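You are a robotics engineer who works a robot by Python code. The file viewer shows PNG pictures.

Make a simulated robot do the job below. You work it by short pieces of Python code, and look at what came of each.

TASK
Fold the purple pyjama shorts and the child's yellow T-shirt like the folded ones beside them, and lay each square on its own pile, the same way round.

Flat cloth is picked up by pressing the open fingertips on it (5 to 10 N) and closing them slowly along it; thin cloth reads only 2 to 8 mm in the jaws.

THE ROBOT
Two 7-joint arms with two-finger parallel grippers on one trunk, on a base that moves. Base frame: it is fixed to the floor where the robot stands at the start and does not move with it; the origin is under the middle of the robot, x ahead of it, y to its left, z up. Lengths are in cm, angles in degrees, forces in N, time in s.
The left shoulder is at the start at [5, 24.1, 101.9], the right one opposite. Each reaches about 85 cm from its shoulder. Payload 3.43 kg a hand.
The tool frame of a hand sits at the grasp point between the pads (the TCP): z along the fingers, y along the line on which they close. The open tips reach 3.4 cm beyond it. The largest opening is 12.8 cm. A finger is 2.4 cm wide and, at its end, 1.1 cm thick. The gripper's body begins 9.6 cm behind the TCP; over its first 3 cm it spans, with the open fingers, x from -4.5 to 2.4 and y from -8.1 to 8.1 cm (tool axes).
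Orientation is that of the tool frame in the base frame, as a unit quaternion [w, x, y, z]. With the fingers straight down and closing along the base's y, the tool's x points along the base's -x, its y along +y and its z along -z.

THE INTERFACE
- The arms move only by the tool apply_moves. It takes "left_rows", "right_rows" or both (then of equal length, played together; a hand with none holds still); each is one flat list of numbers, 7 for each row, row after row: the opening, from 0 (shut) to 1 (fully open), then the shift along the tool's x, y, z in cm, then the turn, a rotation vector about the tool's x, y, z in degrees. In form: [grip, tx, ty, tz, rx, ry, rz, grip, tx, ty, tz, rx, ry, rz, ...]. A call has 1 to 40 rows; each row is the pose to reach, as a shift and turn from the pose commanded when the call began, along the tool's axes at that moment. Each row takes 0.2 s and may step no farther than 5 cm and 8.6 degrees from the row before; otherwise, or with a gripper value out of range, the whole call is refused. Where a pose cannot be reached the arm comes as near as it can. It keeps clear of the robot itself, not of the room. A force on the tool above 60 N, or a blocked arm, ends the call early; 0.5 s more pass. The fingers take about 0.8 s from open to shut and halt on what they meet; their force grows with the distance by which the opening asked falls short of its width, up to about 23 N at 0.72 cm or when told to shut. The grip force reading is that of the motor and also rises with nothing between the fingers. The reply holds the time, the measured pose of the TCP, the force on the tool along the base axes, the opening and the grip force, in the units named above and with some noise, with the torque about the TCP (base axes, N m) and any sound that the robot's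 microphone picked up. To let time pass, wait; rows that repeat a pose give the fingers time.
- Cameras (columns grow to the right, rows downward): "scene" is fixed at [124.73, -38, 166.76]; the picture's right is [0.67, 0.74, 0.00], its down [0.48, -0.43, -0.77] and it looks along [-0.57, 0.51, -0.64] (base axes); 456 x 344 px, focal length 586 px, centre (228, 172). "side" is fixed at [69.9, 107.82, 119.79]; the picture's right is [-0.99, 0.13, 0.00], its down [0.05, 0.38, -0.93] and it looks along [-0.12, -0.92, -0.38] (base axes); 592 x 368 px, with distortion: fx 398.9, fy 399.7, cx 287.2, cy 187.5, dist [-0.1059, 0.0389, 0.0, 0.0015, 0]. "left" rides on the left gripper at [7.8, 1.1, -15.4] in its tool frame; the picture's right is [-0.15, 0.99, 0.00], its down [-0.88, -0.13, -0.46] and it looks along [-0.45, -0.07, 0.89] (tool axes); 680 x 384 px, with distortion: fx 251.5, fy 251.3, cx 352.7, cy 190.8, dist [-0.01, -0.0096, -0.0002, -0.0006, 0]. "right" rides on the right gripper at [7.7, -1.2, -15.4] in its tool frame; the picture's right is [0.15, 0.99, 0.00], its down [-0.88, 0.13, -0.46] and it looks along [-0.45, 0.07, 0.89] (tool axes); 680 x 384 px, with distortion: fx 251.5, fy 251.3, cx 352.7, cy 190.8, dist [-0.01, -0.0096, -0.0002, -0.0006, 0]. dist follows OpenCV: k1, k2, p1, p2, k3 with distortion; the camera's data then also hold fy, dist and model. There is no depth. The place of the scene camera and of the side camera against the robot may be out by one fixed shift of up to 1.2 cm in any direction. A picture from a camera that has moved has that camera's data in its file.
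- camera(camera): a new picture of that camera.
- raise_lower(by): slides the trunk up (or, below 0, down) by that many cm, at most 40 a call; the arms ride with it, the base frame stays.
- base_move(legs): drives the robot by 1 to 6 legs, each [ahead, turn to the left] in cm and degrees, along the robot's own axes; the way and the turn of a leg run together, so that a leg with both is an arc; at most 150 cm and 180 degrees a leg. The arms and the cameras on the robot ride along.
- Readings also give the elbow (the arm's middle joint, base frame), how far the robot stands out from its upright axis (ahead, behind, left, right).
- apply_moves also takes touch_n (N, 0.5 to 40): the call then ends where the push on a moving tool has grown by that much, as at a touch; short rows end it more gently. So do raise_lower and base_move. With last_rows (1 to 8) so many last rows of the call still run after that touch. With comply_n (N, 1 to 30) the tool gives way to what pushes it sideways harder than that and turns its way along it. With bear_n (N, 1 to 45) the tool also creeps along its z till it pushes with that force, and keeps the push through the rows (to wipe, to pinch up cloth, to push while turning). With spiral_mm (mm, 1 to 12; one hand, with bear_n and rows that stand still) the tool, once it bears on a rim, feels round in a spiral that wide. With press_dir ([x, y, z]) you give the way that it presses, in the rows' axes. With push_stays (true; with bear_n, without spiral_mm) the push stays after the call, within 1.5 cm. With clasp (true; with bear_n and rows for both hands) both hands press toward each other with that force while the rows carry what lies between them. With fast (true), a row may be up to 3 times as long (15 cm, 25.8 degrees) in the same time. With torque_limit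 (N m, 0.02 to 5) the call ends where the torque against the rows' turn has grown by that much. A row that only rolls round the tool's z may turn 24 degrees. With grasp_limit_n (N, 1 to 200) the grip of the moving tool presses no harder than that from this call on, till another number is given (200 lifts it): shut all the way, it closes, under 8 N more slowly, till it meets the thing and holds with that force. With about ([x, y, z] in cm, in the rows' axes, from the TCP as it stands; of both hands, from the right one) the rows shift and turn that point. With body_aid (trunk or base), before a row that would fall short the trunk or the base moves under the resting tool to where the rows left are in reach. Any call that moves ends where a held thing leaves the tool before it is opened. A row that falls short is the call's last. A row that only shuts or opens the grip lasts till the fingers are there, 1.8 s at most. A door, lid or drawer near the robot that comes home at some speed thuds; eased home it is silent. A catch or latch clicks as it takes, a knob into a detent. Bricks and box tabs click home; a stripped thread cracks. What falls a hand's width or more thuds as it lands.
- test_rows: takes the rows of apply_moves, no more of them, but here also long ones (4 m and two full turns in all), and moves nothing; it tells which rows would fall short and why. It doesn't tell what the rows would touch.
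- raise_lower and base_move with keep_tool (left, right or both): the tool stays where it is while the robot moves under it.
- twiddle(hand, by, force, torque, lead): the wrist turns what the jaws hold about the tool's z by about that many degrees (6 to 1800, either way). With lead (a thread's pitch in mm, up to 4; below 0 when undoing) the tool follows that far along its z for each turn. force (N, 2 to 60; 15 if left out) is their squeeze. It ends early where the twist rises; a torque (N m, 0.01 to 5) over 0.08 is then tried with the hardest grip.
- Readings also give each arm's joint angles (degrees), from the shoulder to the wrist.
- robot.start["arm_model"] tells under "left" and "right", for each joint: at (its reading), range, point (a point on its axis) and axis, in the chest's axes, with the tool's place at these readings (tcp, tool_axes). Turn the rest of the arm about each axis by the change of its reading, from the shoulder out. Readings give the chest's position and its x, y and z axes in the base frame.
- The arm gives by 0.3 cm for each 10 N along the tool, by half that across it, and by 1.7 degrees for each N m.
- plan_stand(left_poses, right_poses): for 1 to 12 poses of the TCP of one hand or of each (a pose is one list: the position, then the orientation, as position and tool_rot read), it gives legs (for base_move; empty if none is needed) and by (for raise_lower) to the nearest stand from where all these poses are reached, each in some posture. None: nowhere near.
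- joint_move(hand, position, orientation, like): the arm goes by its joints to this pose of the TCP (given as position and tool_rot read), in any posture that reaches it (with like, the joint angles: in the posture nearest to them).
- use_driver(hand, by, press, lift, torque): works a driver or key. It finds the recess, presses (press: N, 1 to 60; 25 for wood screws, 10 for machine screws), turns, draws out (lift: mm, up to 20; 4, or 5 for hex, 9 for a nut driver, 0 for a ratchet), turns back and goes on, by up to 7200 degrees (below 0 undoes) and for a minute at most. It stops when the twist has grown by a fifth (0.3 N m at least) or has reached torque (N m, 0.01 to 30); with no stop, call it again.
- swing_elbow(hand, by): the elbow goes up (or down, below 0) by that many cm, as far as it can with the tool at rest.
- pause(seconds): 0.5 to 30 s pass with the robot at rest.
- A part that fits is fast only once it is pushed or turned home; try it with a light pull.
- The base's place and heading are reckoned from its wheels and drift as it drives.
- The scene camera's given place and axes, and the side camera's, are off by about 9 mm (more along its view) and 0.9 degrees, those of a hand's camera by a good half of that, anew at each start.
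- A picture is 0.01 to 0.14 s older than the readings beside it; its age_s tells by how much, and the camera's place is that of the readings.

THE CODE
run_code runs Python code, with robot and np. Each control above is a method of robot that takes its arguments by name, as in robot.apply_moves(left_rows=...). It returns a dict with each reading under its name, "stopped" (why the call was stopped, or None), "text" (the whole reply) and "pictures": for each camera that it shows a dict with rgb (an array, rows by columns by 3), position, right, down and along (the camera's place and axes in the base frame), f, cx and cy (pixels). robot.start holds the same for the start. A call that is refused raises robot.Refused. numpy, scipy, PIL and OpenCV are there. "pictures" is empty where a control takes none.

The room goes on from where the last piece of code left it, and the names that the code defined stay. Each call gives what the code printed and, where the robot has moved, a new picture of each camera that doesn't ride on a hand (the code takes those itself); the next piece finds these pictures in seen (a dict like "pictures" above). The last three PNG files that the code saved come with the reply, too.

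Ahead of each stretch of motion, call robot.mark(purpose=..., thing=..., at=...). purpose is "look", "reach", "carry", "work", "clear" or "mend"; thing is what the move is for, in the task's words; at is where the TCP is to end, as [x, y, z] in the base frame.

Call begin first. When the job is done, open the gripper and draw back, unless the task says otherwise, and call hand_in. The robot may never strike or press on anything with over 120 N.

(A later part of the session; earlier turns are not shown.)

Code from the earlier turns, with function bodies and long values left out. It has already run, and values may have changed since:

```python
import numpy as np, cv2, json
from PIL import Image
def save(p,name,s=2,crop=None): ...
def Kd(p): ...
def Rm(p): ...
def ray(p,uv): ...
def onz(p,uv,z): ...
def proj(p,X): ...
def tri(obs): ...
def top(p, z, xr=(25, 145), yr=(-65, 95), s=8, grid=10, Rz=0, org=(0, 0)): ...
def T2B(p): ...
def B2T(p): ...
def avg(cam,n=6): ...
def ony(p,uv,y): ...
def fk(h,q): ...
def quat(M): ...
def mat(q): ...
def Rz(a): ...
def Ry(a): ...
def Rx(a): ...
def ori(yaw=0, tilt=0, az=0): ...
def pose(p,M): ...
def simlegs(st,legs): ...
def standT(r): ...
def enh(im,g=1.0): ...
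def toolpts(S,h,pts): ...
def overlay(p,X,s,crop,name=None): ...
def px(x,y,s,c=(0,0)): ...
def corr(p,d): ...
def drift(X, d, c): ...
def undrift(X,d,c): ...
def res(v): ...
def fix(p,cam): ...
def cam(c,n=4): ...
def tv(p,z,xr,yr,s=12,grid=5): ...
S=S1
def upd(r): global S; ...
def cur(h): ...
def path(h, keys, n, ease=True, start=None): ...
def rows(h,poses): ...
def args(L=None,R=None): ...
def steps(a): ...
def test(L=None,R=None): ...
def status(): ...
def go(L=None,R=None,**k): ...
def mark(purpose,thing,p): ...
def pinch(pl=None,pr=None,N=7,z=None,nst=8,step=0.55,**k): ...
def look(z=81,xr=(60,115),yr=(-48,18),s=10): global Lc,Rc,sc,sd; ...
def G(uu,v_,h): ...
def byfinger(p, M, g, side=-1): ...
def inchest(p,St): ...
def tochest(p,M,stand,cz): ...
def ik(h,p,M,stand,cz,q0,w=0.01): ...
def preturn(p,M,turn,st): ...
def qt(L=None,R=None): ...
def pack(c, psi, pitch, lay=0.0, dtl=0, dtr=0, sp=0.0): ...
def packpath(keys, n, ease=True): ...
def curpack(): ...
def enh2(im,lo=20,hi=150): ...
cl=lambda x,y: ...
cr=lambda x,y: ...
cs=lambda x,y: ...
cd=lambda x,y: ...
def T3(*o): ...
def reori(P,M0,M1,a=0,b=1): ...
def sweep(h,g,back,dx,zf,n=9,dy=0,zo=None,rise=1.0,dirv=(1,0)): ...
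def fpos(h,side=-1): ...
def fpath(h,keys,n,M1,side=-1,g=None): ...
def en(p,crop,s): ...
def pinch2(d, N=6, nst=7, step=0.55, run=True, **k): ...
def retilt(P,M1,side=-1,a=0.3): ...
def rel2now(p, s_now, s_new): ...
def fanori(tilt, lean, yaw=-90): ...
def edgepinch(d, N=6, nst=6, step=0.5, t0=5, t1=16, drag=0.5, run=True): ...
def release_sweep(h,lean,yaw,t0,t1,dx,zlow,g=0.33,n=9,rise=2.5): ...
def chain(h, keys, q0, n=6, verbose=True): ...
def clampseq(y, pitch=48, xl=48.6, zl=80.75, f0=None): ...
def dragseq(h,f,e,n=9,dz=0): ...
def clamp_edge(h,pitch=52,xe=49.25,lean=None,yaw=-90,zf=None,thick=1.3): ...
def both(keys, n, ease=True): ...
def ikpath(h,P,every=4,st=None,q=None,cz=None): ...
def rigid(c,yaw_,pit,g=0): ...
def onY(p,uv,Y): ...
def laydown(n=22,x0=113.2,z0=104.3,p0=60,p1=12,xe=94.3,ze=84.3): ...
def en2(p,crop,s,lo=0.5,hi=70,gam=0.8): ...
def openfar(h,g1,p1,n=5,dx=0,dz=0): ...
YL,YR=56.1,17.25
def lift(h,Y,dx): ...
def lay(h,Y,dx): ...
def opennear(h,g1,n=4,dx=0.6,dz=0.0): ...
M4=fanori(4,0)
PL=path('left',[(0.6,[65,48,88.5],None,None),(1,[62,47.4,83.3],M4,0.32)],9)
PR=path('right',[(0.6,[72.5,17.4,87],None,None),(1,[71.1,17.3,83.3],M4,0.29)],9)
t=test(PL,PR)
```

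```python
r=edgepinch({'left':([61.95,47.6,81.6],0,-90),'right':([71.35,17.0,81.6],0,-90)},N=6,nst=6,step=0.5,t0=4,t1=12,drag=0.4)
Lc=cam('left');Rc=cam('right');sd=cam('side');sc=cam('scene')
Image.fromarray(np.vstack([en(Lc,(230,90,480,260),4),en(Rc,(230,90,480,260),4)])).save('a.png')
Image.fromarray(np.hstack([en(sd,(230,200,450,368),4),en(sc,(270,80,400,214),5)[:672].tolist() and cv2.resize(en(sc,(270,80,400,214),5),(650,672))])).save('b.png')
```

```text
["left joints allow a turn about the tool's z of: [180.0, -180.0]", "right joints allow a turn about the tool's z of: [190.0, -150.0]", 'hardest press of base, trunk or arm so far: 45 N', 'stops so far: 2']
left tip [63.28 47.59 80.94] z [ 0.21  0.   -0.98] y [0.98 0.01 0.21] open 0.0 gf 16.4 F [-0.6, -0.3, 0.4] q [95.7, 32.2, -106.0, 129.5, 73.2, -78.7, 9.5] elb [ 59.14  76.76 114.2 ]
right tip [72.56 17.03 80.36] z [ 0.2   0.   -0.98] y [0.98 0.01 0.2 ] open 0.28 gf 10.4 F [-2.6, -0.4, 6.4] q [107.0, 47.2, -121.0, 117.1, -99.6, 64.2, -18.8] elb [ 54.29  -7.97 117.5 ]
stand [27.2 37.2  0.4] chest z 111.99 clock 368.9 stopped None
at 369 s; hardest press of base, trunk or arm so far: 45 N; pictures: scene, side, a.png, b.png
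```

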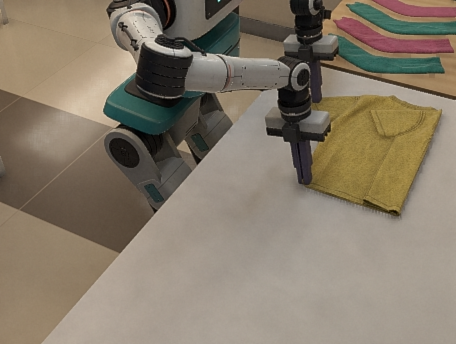

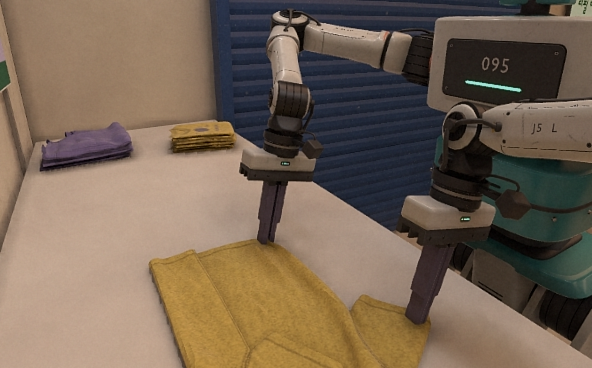

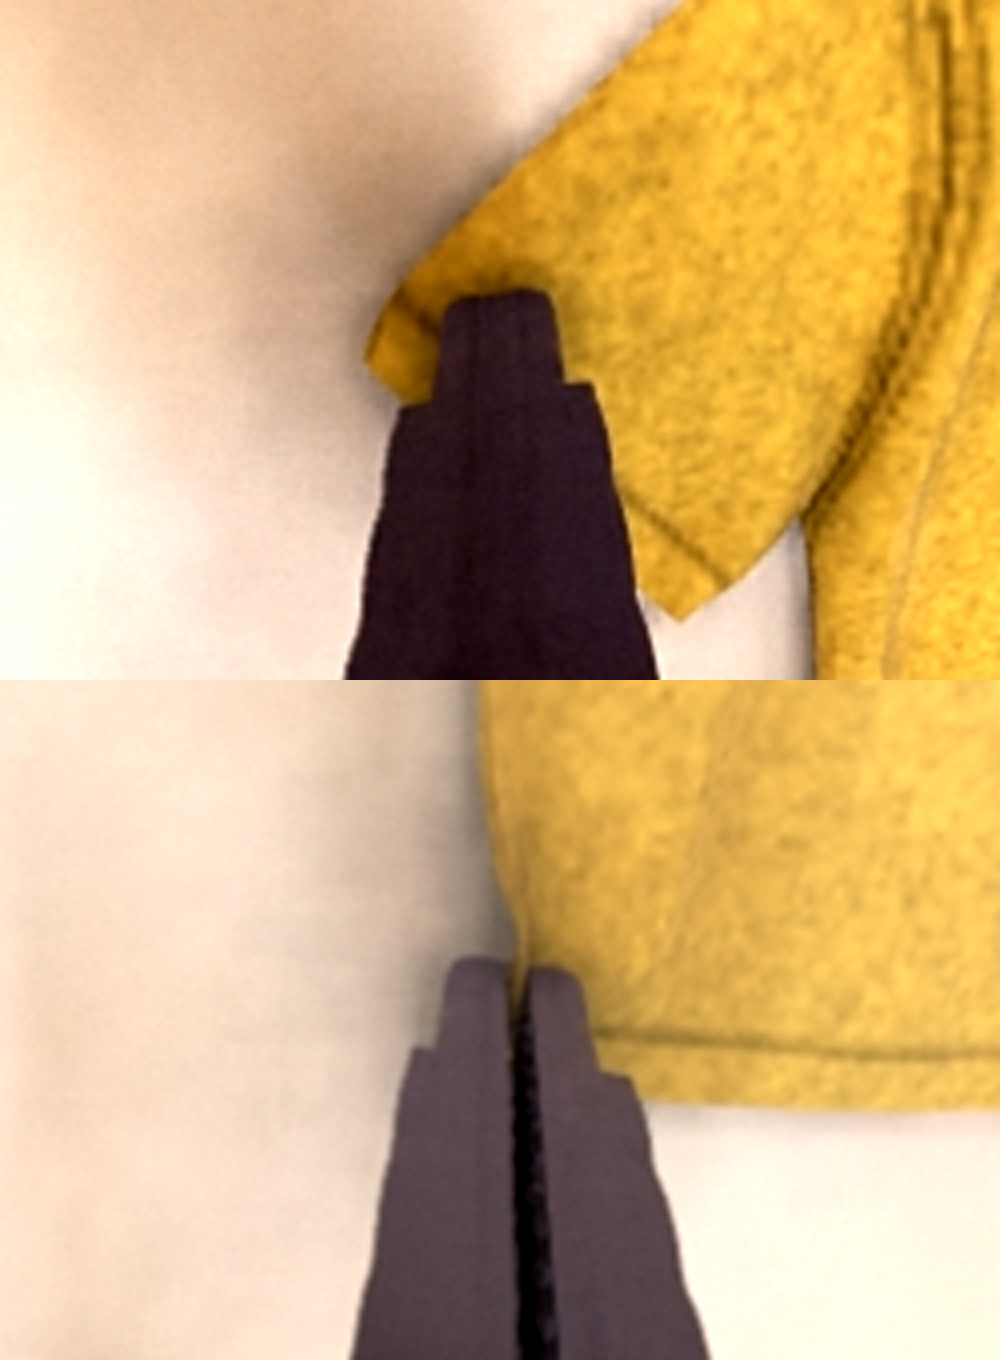

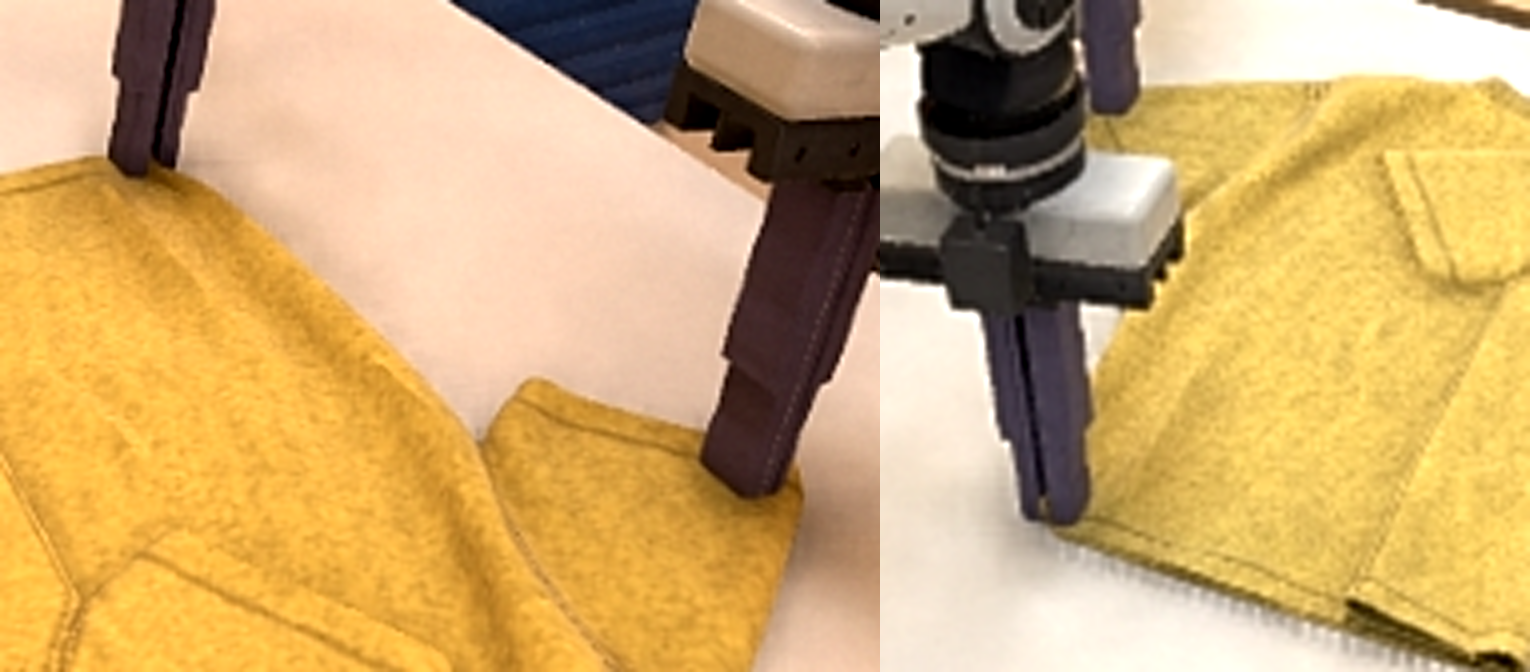

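```python
mark('mend',"child's yellow T-shirt",[63.2,47.6,80.3])
PL=path('left',[(0.6,[62.2,47.6,81.9],M4,0.32),(1,[61.95,47.6,81.2],M4,0.32)],5)
go(PL,None)
r=edgepinch({'left':([61.95,47.6,80.75],0,-90)},N=6.5,nst=8,step=0.5,t0=4,t1=12,drag=0.4)
Lc=cam('left');sd=cam('side')
Image.fromarray(np.vstack([en(Lc,(230,90,480,260),4)])).save('a.png')
Image.fromarray(en(sd,(230,200,450,368),4)).save('b.png')
```

```text
["left joints allow a turn about the tool's z of: [170.0, -170.0]", 'hardest press of base, trunk or arm so far: 45 N', 'stops so far: 2']
left tip [62.13 47.6  81.17] z [ 0.07 -0.   -1.  ] y [ 1.   -0.    0.07] open 4.06 gf 0.1 F [0.3, -0.3, 1.4] q [95.2, 32.8, -103.7, 125.1, 83.0, -78.7, 2.2] elb [ 58.92  77.05 114.  ]
right tip [72.56 17.03 80.36] z [ 0.2   0.   -0.98] y [0.98 0.01 0.2 ] open 0.28 gf 10.8 F [-2.5, -0.4, 6.3] q [107.0, 47.2, -121.0, 117.1, -99.6, 64.2, -18.8] elb [ 54.29  -7.97 117.5 ]
stand [27.2 37.2  0.4] chest z 111.99 clock 370.8 stopped None
["left joints allow a turn about the tool's z of: [190.0, -170.0]", 'hardest press of base, trunk or arm so far: 45 N', 'stops so far: 2']
left tip [63.14 47.61 80.35] z [ 0.2   0.   -0.98] y [ 0.98 -0.    0.2 ] open 0.34 gf 7.5 F [-1.2, -0.8, 4.5] q [94.5, 32.1, -106.0, 129.2, 72.5, -78.9, 9.1] elb [ 59.14  76.76 113.6 ]
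right tip [72.56 17.04 80.36] z [ 0.2   0.   -0.98] y [0.98 0.01 0.2 ] open 0.28 gf 10.6 F [-2.3, 0.0, 5.8] q [107.0, 47.2, -121.0, 117.1, -99.6, 64.2, -18.8] elb [ 54.29  -7.97 117.5 ]
stand [27.2 37.2  0.4] chest z 111.99 clock 375.4 stopped None
at 375 s; hardest press of base, trunk or arm so far: 45 N; pictures: scene, side, a.png, b.png
```

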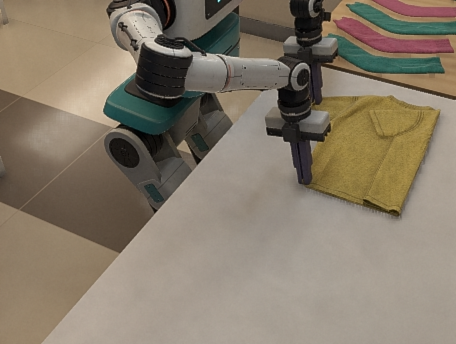

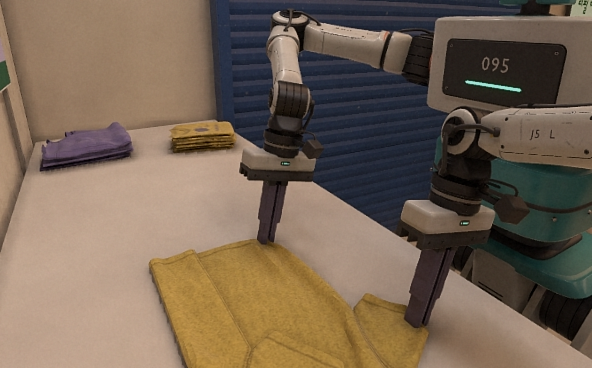

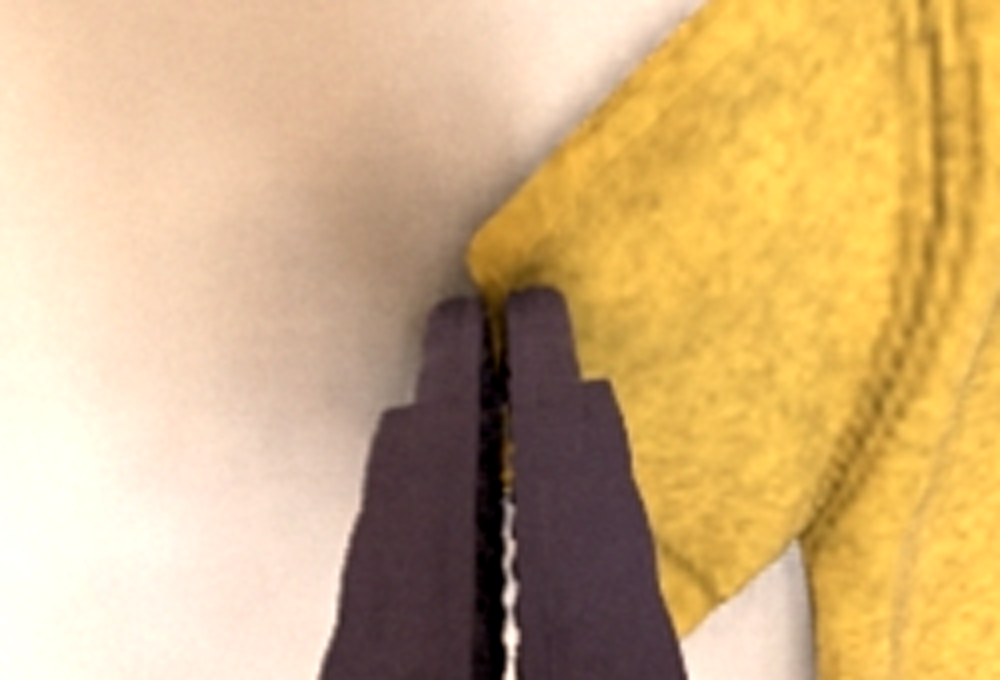

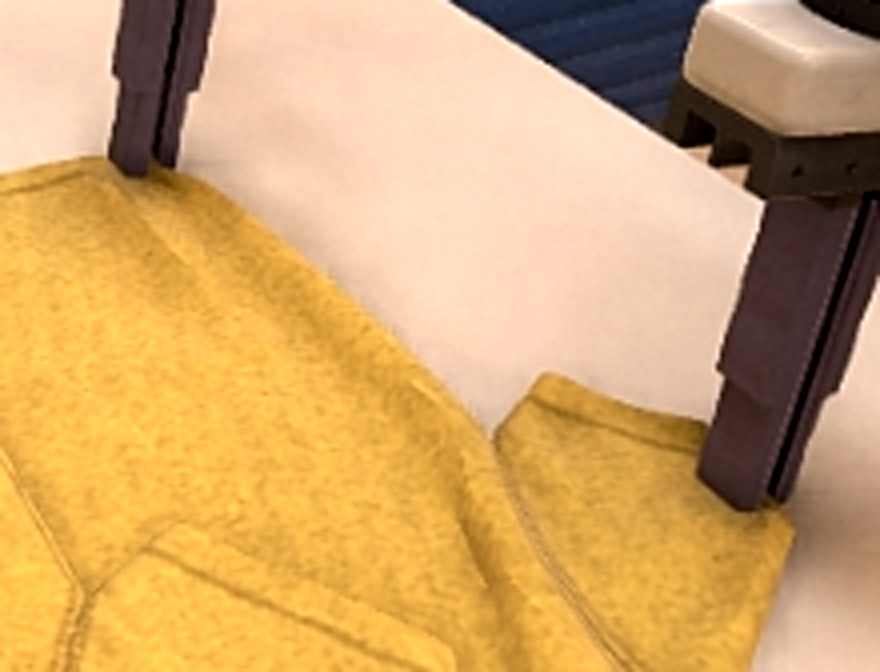

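```python
def arc(h,x1,y1,z1,H,p0,p1,n=20):
    p,M=cur(h);out=[]
    for i in range(n):
        u_=(i+1)/n;u_=.55*u_+.45*(3*u_**2-2*u_**3);a=np.pi*u_
        w=0.7*(1-np.cos(a))/2+0.3*u_
        out.append((np.array([p[0]+(x1-p[0])*w,p[1]+(y1-p[1])*min(1,1.5*u_),p[2]+(z1-p[2])*u_+H*np.sin(a)]),fanori(p0+(p1-p0)*u_,0),0))
    return out
sc=cam('scene');sd=cam('side')
Image.fromarray(np.hstack([tv(sc,80.9,(56,100),(10,64),14),tv(sd,80.9,(56,100),(10,64),14)])).save('a.png')
PL=arc('left',88.5,49.3,82.2,10.3,12,0);PR=arc('right',80.1,17.0,81.6,2.7,12,-18)
ikpath('left',PL,5);ikpath('right',PR,5);t=test(PL,PR)
if 'every row' in t:
    mark('work',"child's yellow T-shirt",PL[-1][0]);go(PL,PR)
    look(81,(62,102),(8,66),11)
```

```text
left [67. 48. 87.] [102.  35. -99. 122.  87. -82.  -4.] 0.0 [ 58.  78. 117.]
  left [76. 49. 92.] [103.  30. -95.  96.  96. -87. -24.] 0.0 [ 59.  75. 118.]
  left [85. 49. 88.] [ 97.  18. -96.  65.  96. -87. -44.] 0.0 [ 62.  69. 115.]
  left [88. 49. 82.] [ 90.   9. -98.  43.  96. -85. -56.] 0.0 [ 63.  64. 112.]
  right [74. 17. 82.] [ 107.   44. -117.  108.  -88.   69.  -28.] 0.0 [ 55.  -7. 118.]
  right [76. 17. 84.] [ 104.   37. -113.   90.  -76.   78.  -41.] 0.0 [ 58.  -4. 118.]
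  right [79. 17. 83.] [  99.   28. -112.   68.  -69.   86.  -53.] 0.0 [ 61.   1. 116.]
  right [80. 17. 82.] [  94.   20. -112.   51.  -65.   93.  -62.] 0.0 [ 62.   4. 113.]
left_rows max step 2.23 0.7
right_rows max step 0.76 1.8
every row is in reach
["left joints allow a turn about the tool's z of: [110.0, -230.0]", "right joints allow a turn about the tool's z of: [240.0, -110.0]", 'hardest press of base, trunk or arm so far: 45 N', 'stops so far: 2']
left tip [88.58 49.47 82.1 ] z [ 0.01  0.   -1.  ] y [1.   0.   0.01] open 0.31 gf 6.5 F [-1.1, -0.5, 1.8] q [89.7, 9.6, -97.1, 45.7, 94.5, -84.4, -54.2] elb [ 62.93  65.1  111.6 ]
right tip [80.04 16.99 81.36] z [-0.31  0.   -0.95] y [ 0.95 -0.   -0.31] open 0.28 gf 10.3 F [-0.5, 1.3, -1.6] q [94.6, 21.6, -112.5, 53.7, -64.9, 91.6, -61.1] elb [ 61.99   4.04 113.6 ]
stand [27.2 37.2  0.4] chest z 112.01 clock 379.9 stopped None
at 380 s; hardest press of base, trunk or arm so far: 45 N; pictures: scene, side, h.png, f.png, t1.png
```

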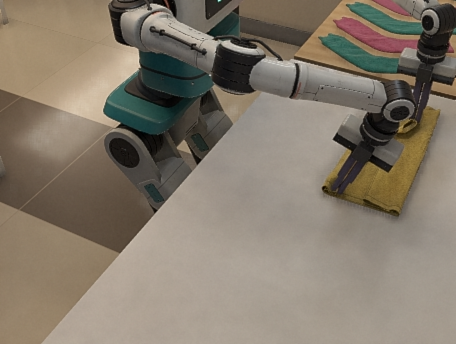

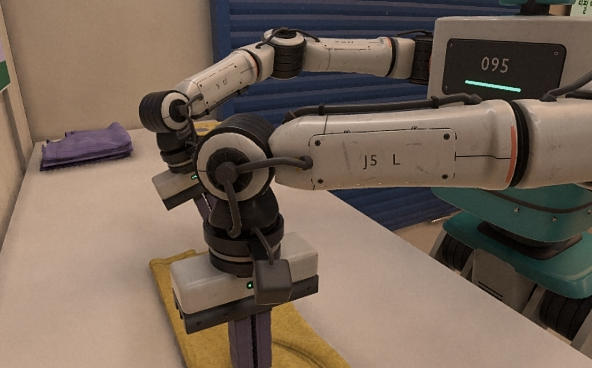

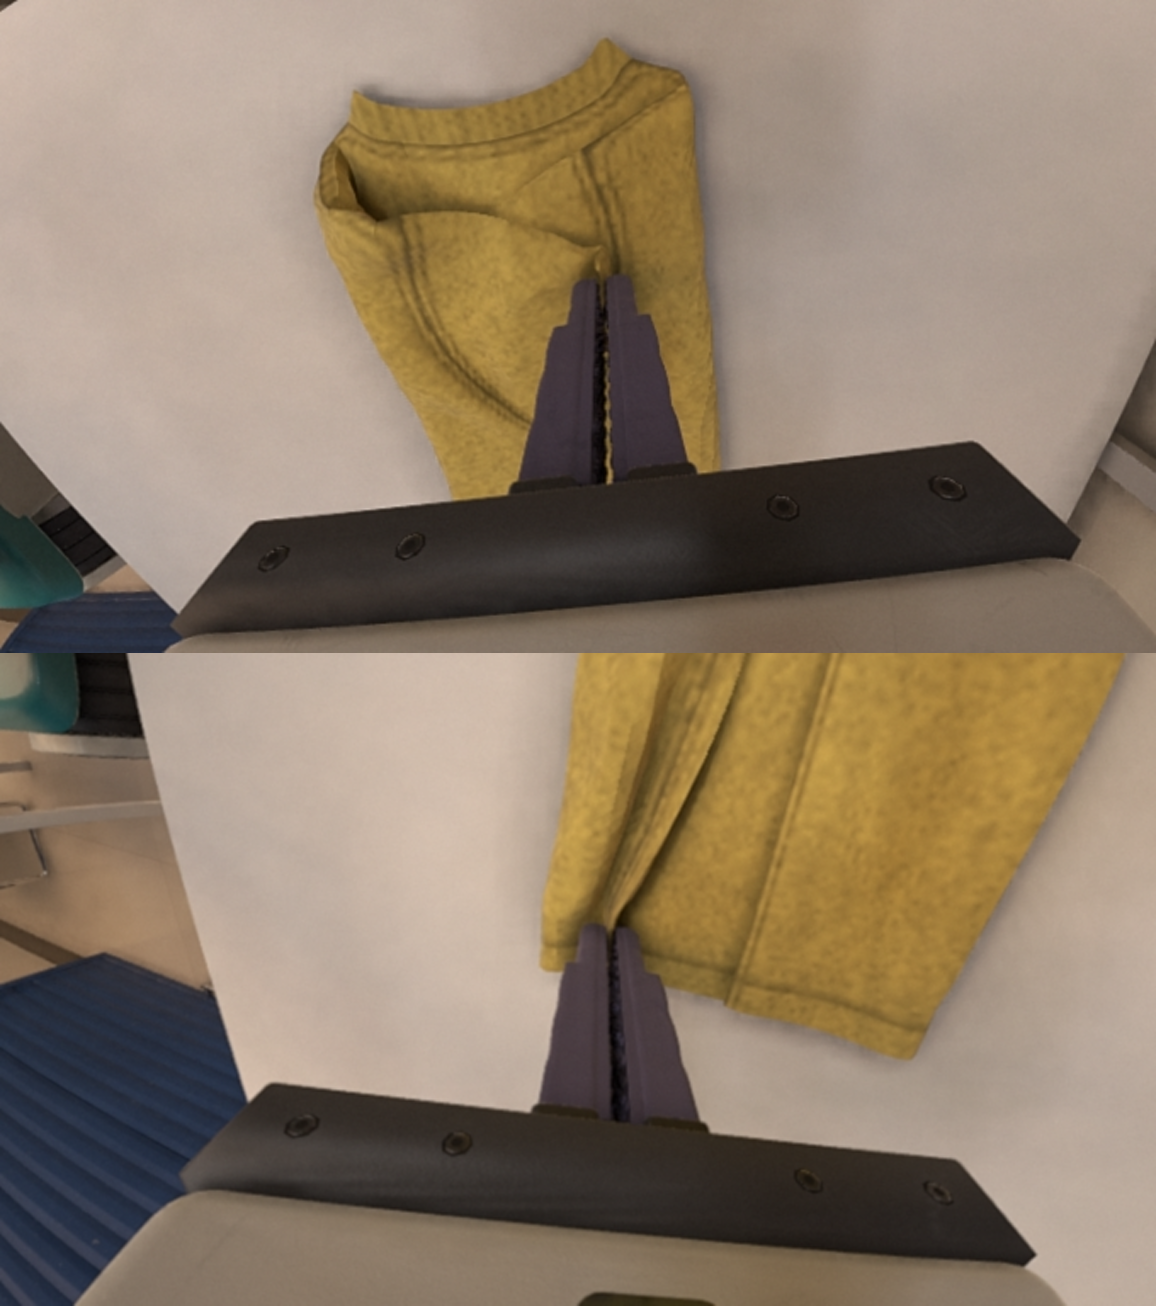

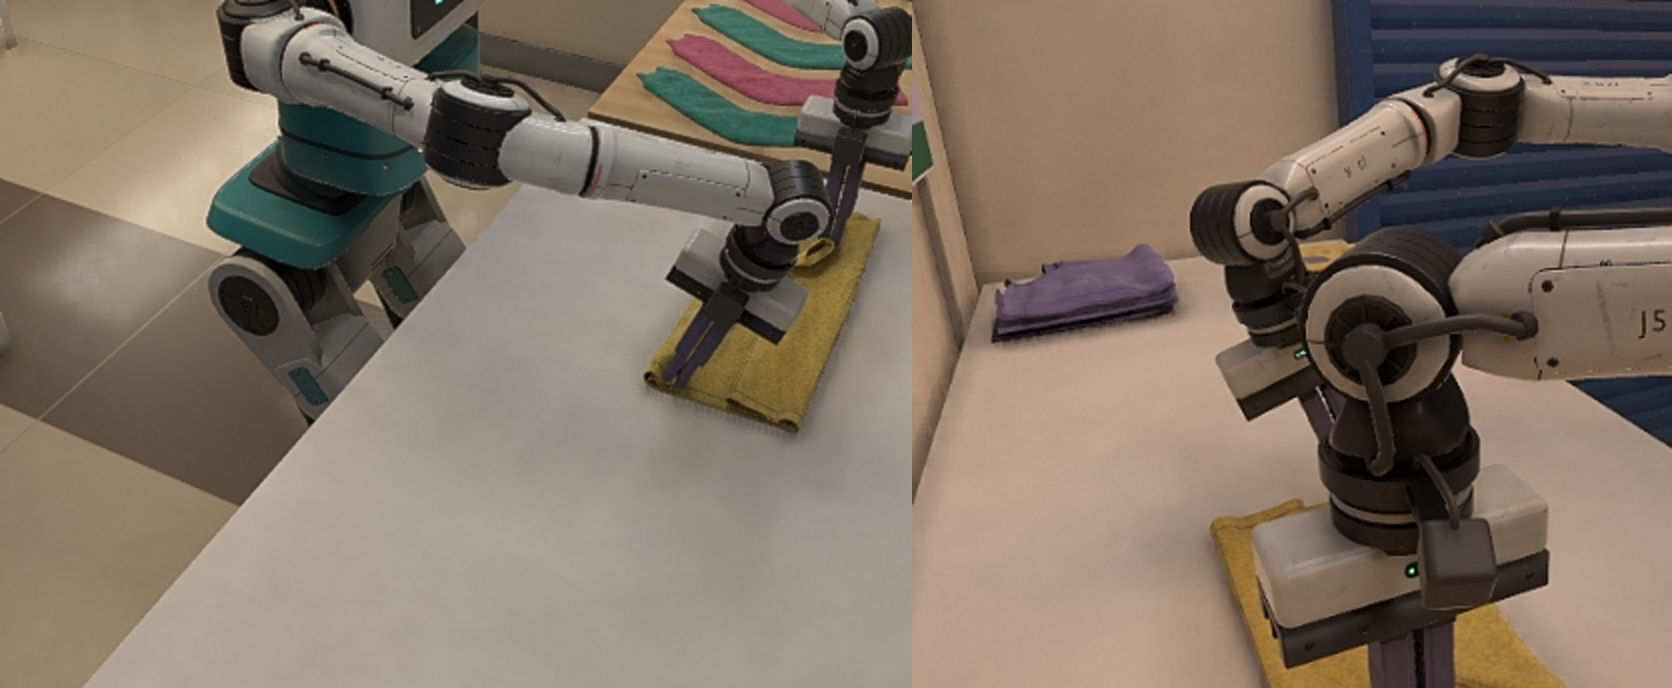

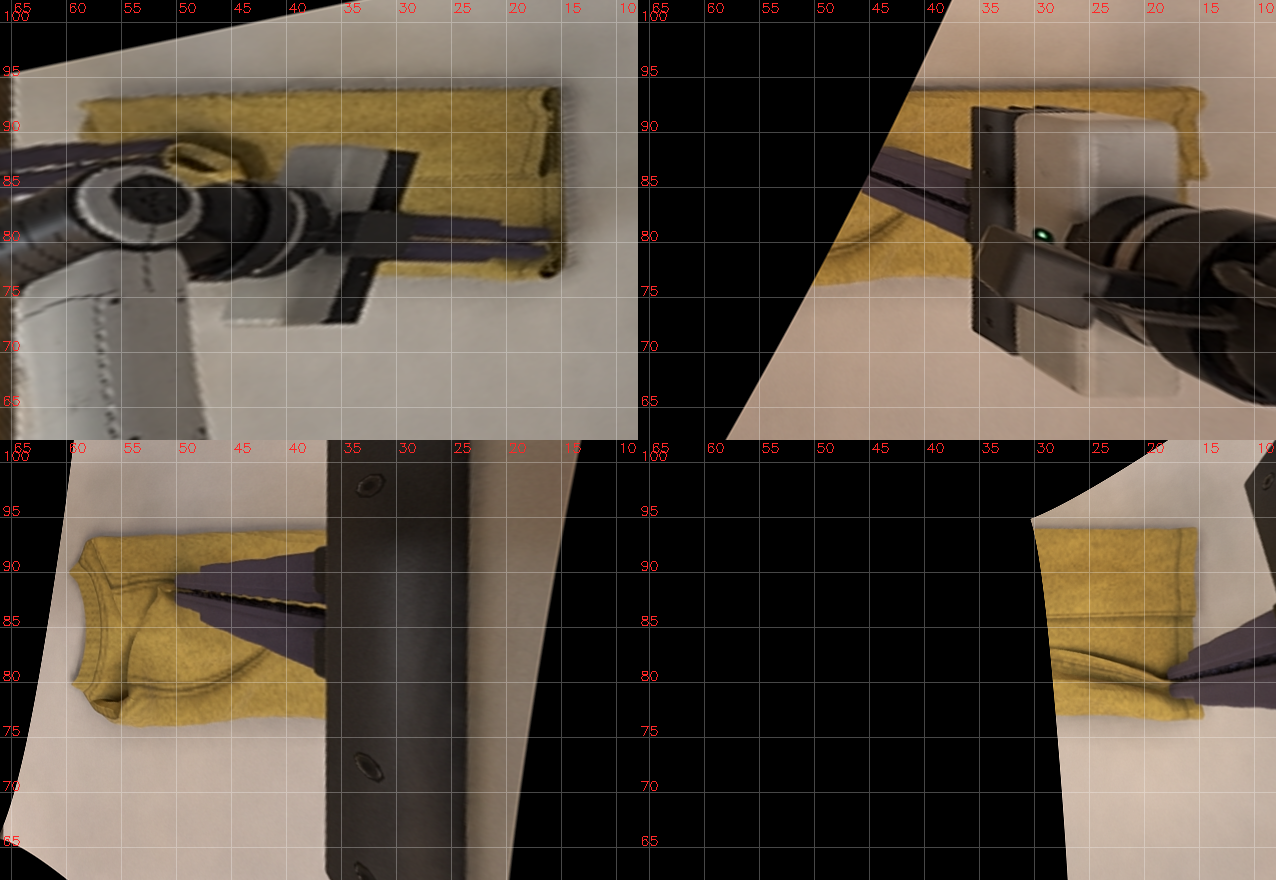

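```python
PL=release_sweep('left',0,-90,0,13,4.2,81.6,g=0.3,n=8,rise=1.5)
PR=release_sweep('right',0,-90,-18,-4,4.2,81.15,g=0.3,n=8,rise=1.5)
PL+=path('left',[(0.45,PL[-1][0]+[-1,0,5],None,0.45),(1,[86,50.5,92],fanori(3,0),0.72)],7,start=PL[-1])
PR+=path('right',[(0.45,PR[-1][0]+[0,1,5],None,0.45),(1,[85.5,24,92],fanori(3,0),0.72)],7,start=PR[-1])
ikpath('left',PL,4);t=test(PL,PR)
if 'every row' in t:
    mark('clear',"child's yellow T-shirt",PL[-1][0]);go(PL,PR)
    look(81,(66,102),(8,66),12)
```

```text
left [91. 49. 82.] [ 89.   4. -97.  32.  94. -84. -62.] 0.0 [ 63.  62. 111.]
  left [93. 49. 82.] [ 89.   7. -97.  39.  91. -78. -58.] 0.0 [ 63.  63. 111.]
  left [94. 49. 85.] [ 92.  10. -97.  45.  88. -76. -54.] 0.0 [ 63.  65. 113.]
  left [90. 50. 91.] [ 98.  13. -94.  51.  93. -87. -52.] 0.0 [ 62.  67. 116.]
  left [86. 50. 92.] [ 99.  18. -94.  62.  96. -91. -47.] 0.0 [ 62.  69. 117.]
left_rows max step 2.43 3.0
right_rows max step 2.24 2.1
every row is in reach
["left joints allow a turn about the tool's z of: [120.0, -220.0]", "right joints allow a turn about the tool's z of: [230.0, -120.0]", 'hardest press of base, trunk or arm so far: 45 N', 'stops so far: 2']
left tip [86.   50.51 92.04] z [ 0.05 -0.   -1.  ] y [ 1.   -0.    0.05] open 9.24 gf 0.1 F [-1.0, 0.2, 0.4] q [100.7, 18.3, -96.1, 62.8, 98.2, -90.0, -46.5] elb [ 61.55  69.84 117.4 ]
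right tip [85.51 24.   91.94] z [ 0.05 -0.   -1.  ] y [ 1.   -0.    0.05] open 9.21 gf 0.0 F [-1.0, 1.9, -1.3] q [108.7, 19.7, -110.9, 66.5, -70.1, 82.5, -46.7] elb [ 60.97   5.04 121.  ]
stand [27.2 37.2  0.4] chest z 112.05 clock 384.2 stopped None
at 384 s; hardest press of base, trunk or arm so far: 45 N; pictures: scene, side, h.png, f.png, t1.png
```

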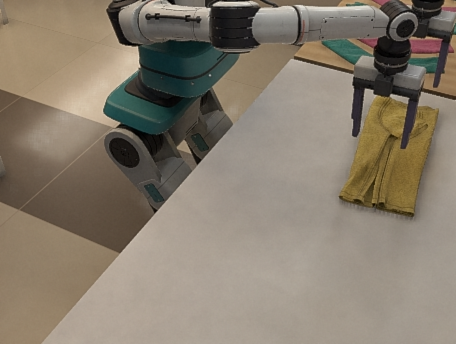

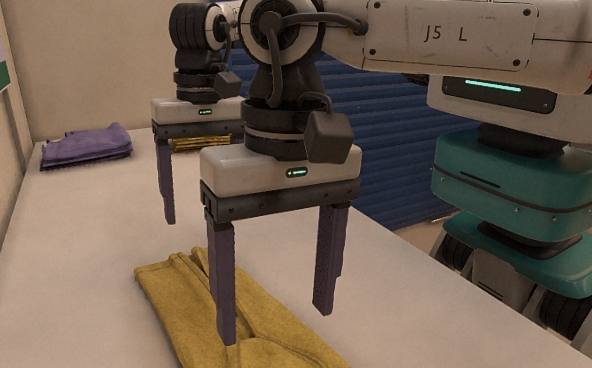

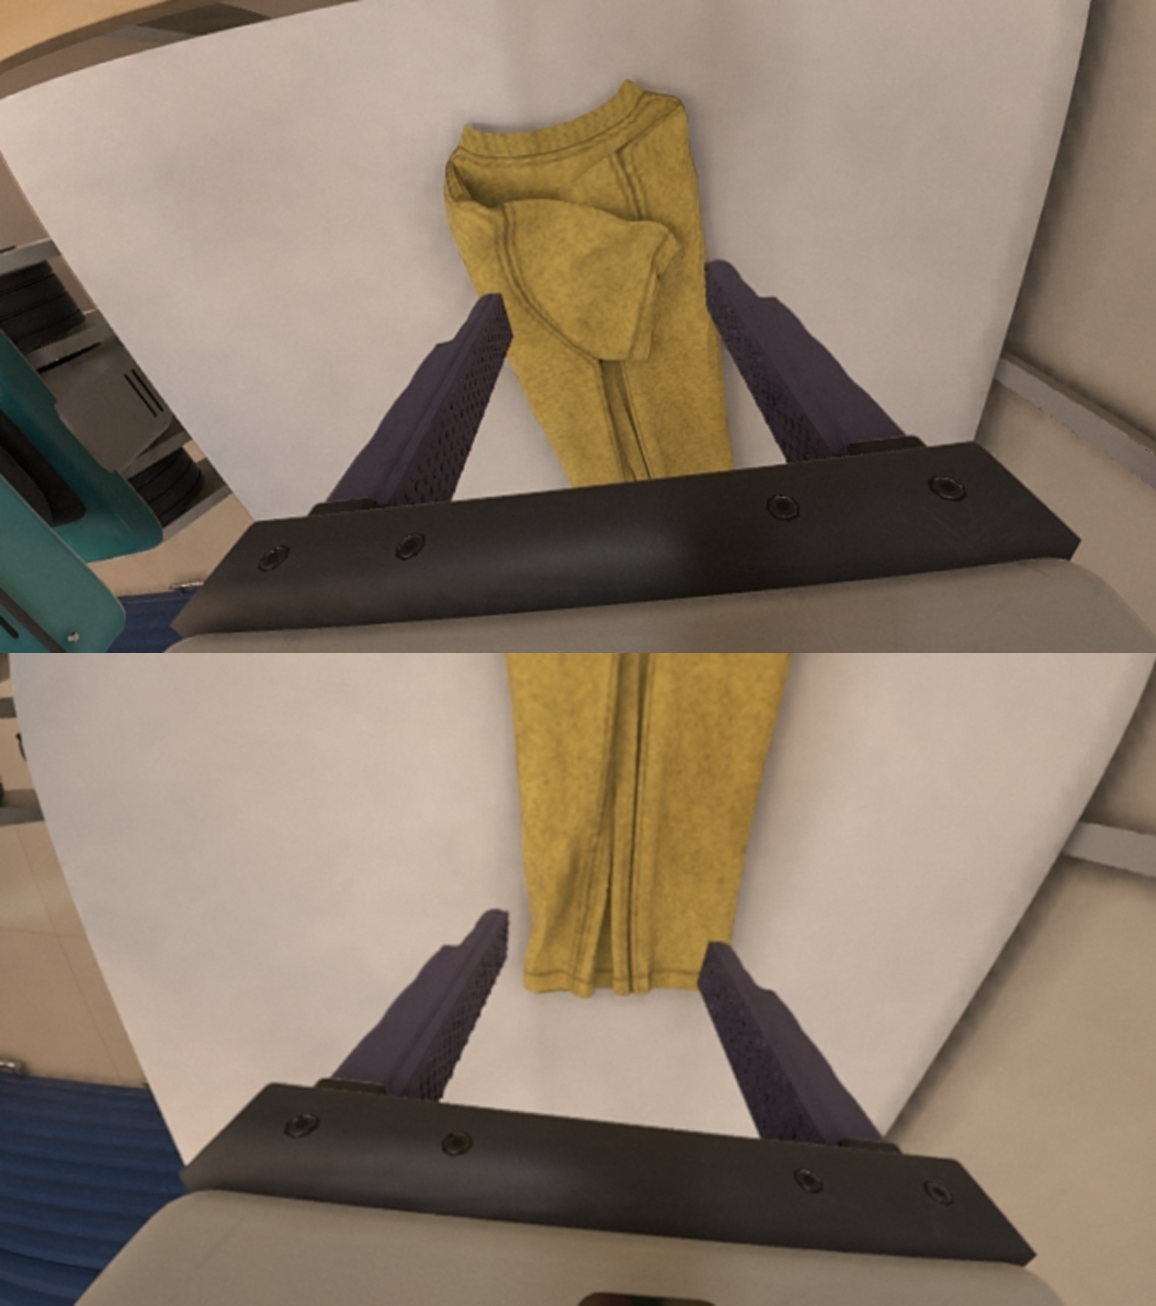

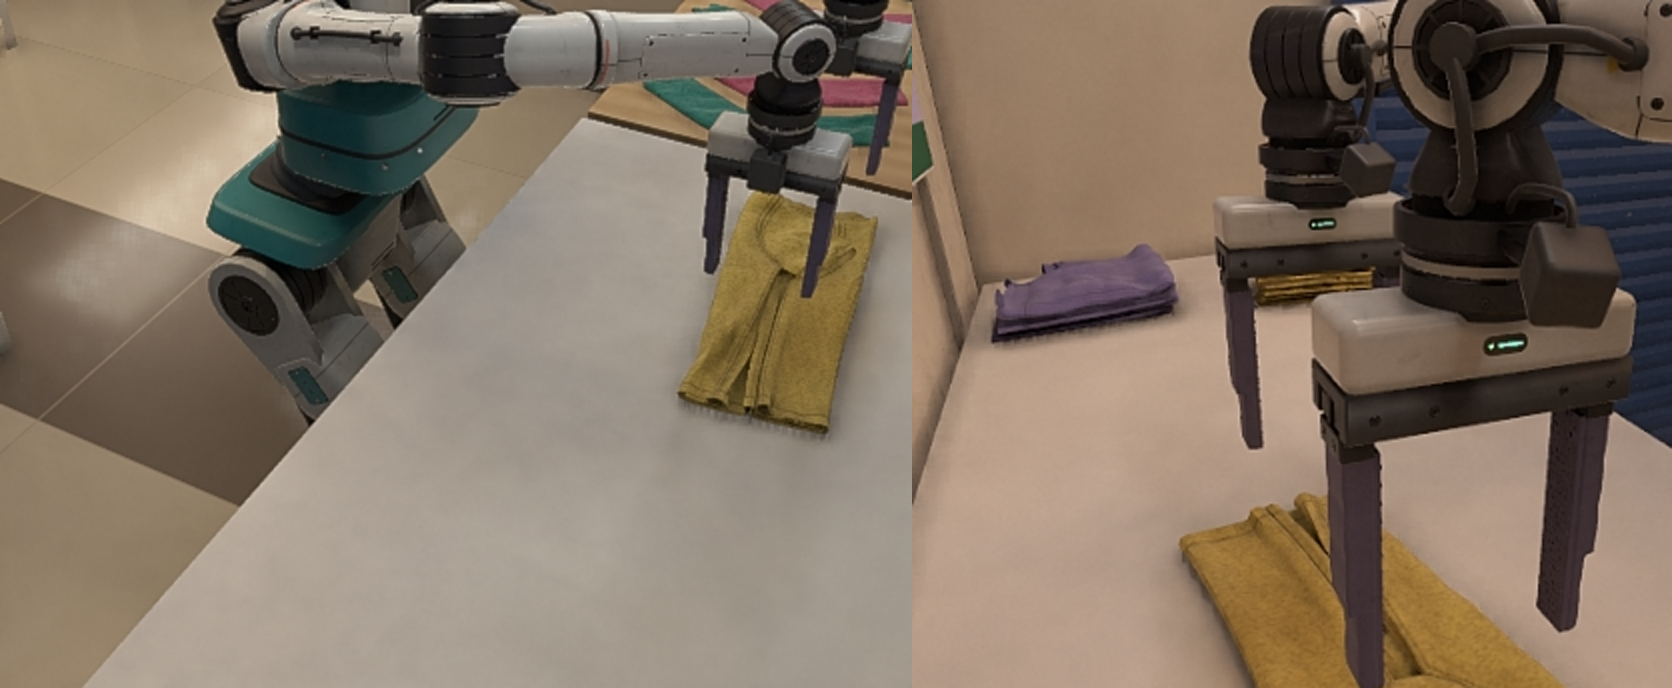

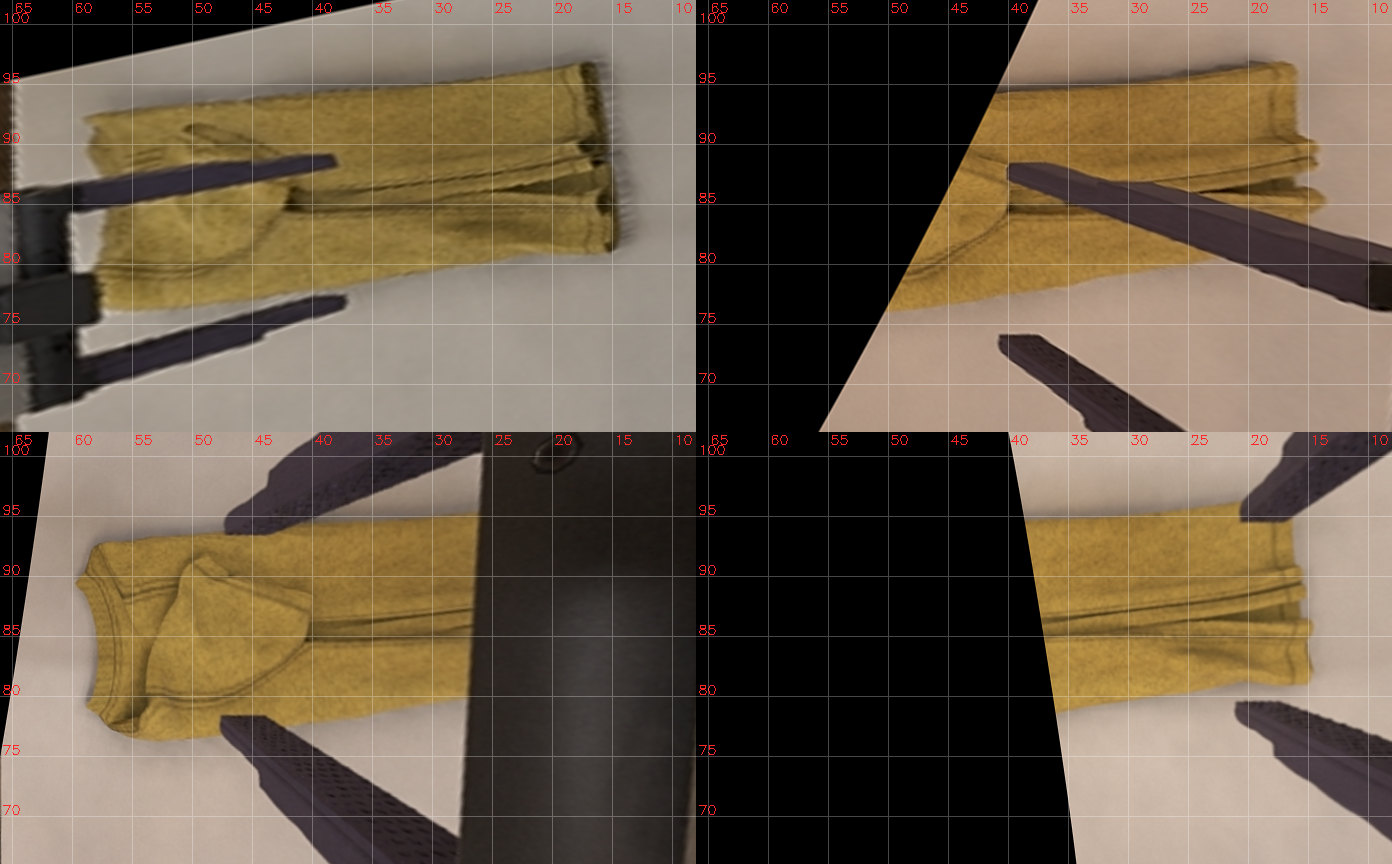

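```python
Lc=cam('left',8);Rc=cam('right',8);sd=cam('side',8);sc=cam('scene',8)
Image.fromarray(np.hstack([en(Rc,(280,60,450,220),5)])).save('a.png')
Image.fromarray(np.vstack([en(sc,(330,170,430,225),11),en(sd,(125,235,225,290),11)])).save('b.png')
Image.fromarray(en(Lc,(240,35,450,240),5)).save('c.png')
```

```text
at 384 s; hardest press of base, trunk or arm so far: 45 N; pictures: a.png, b.png, c.png
```

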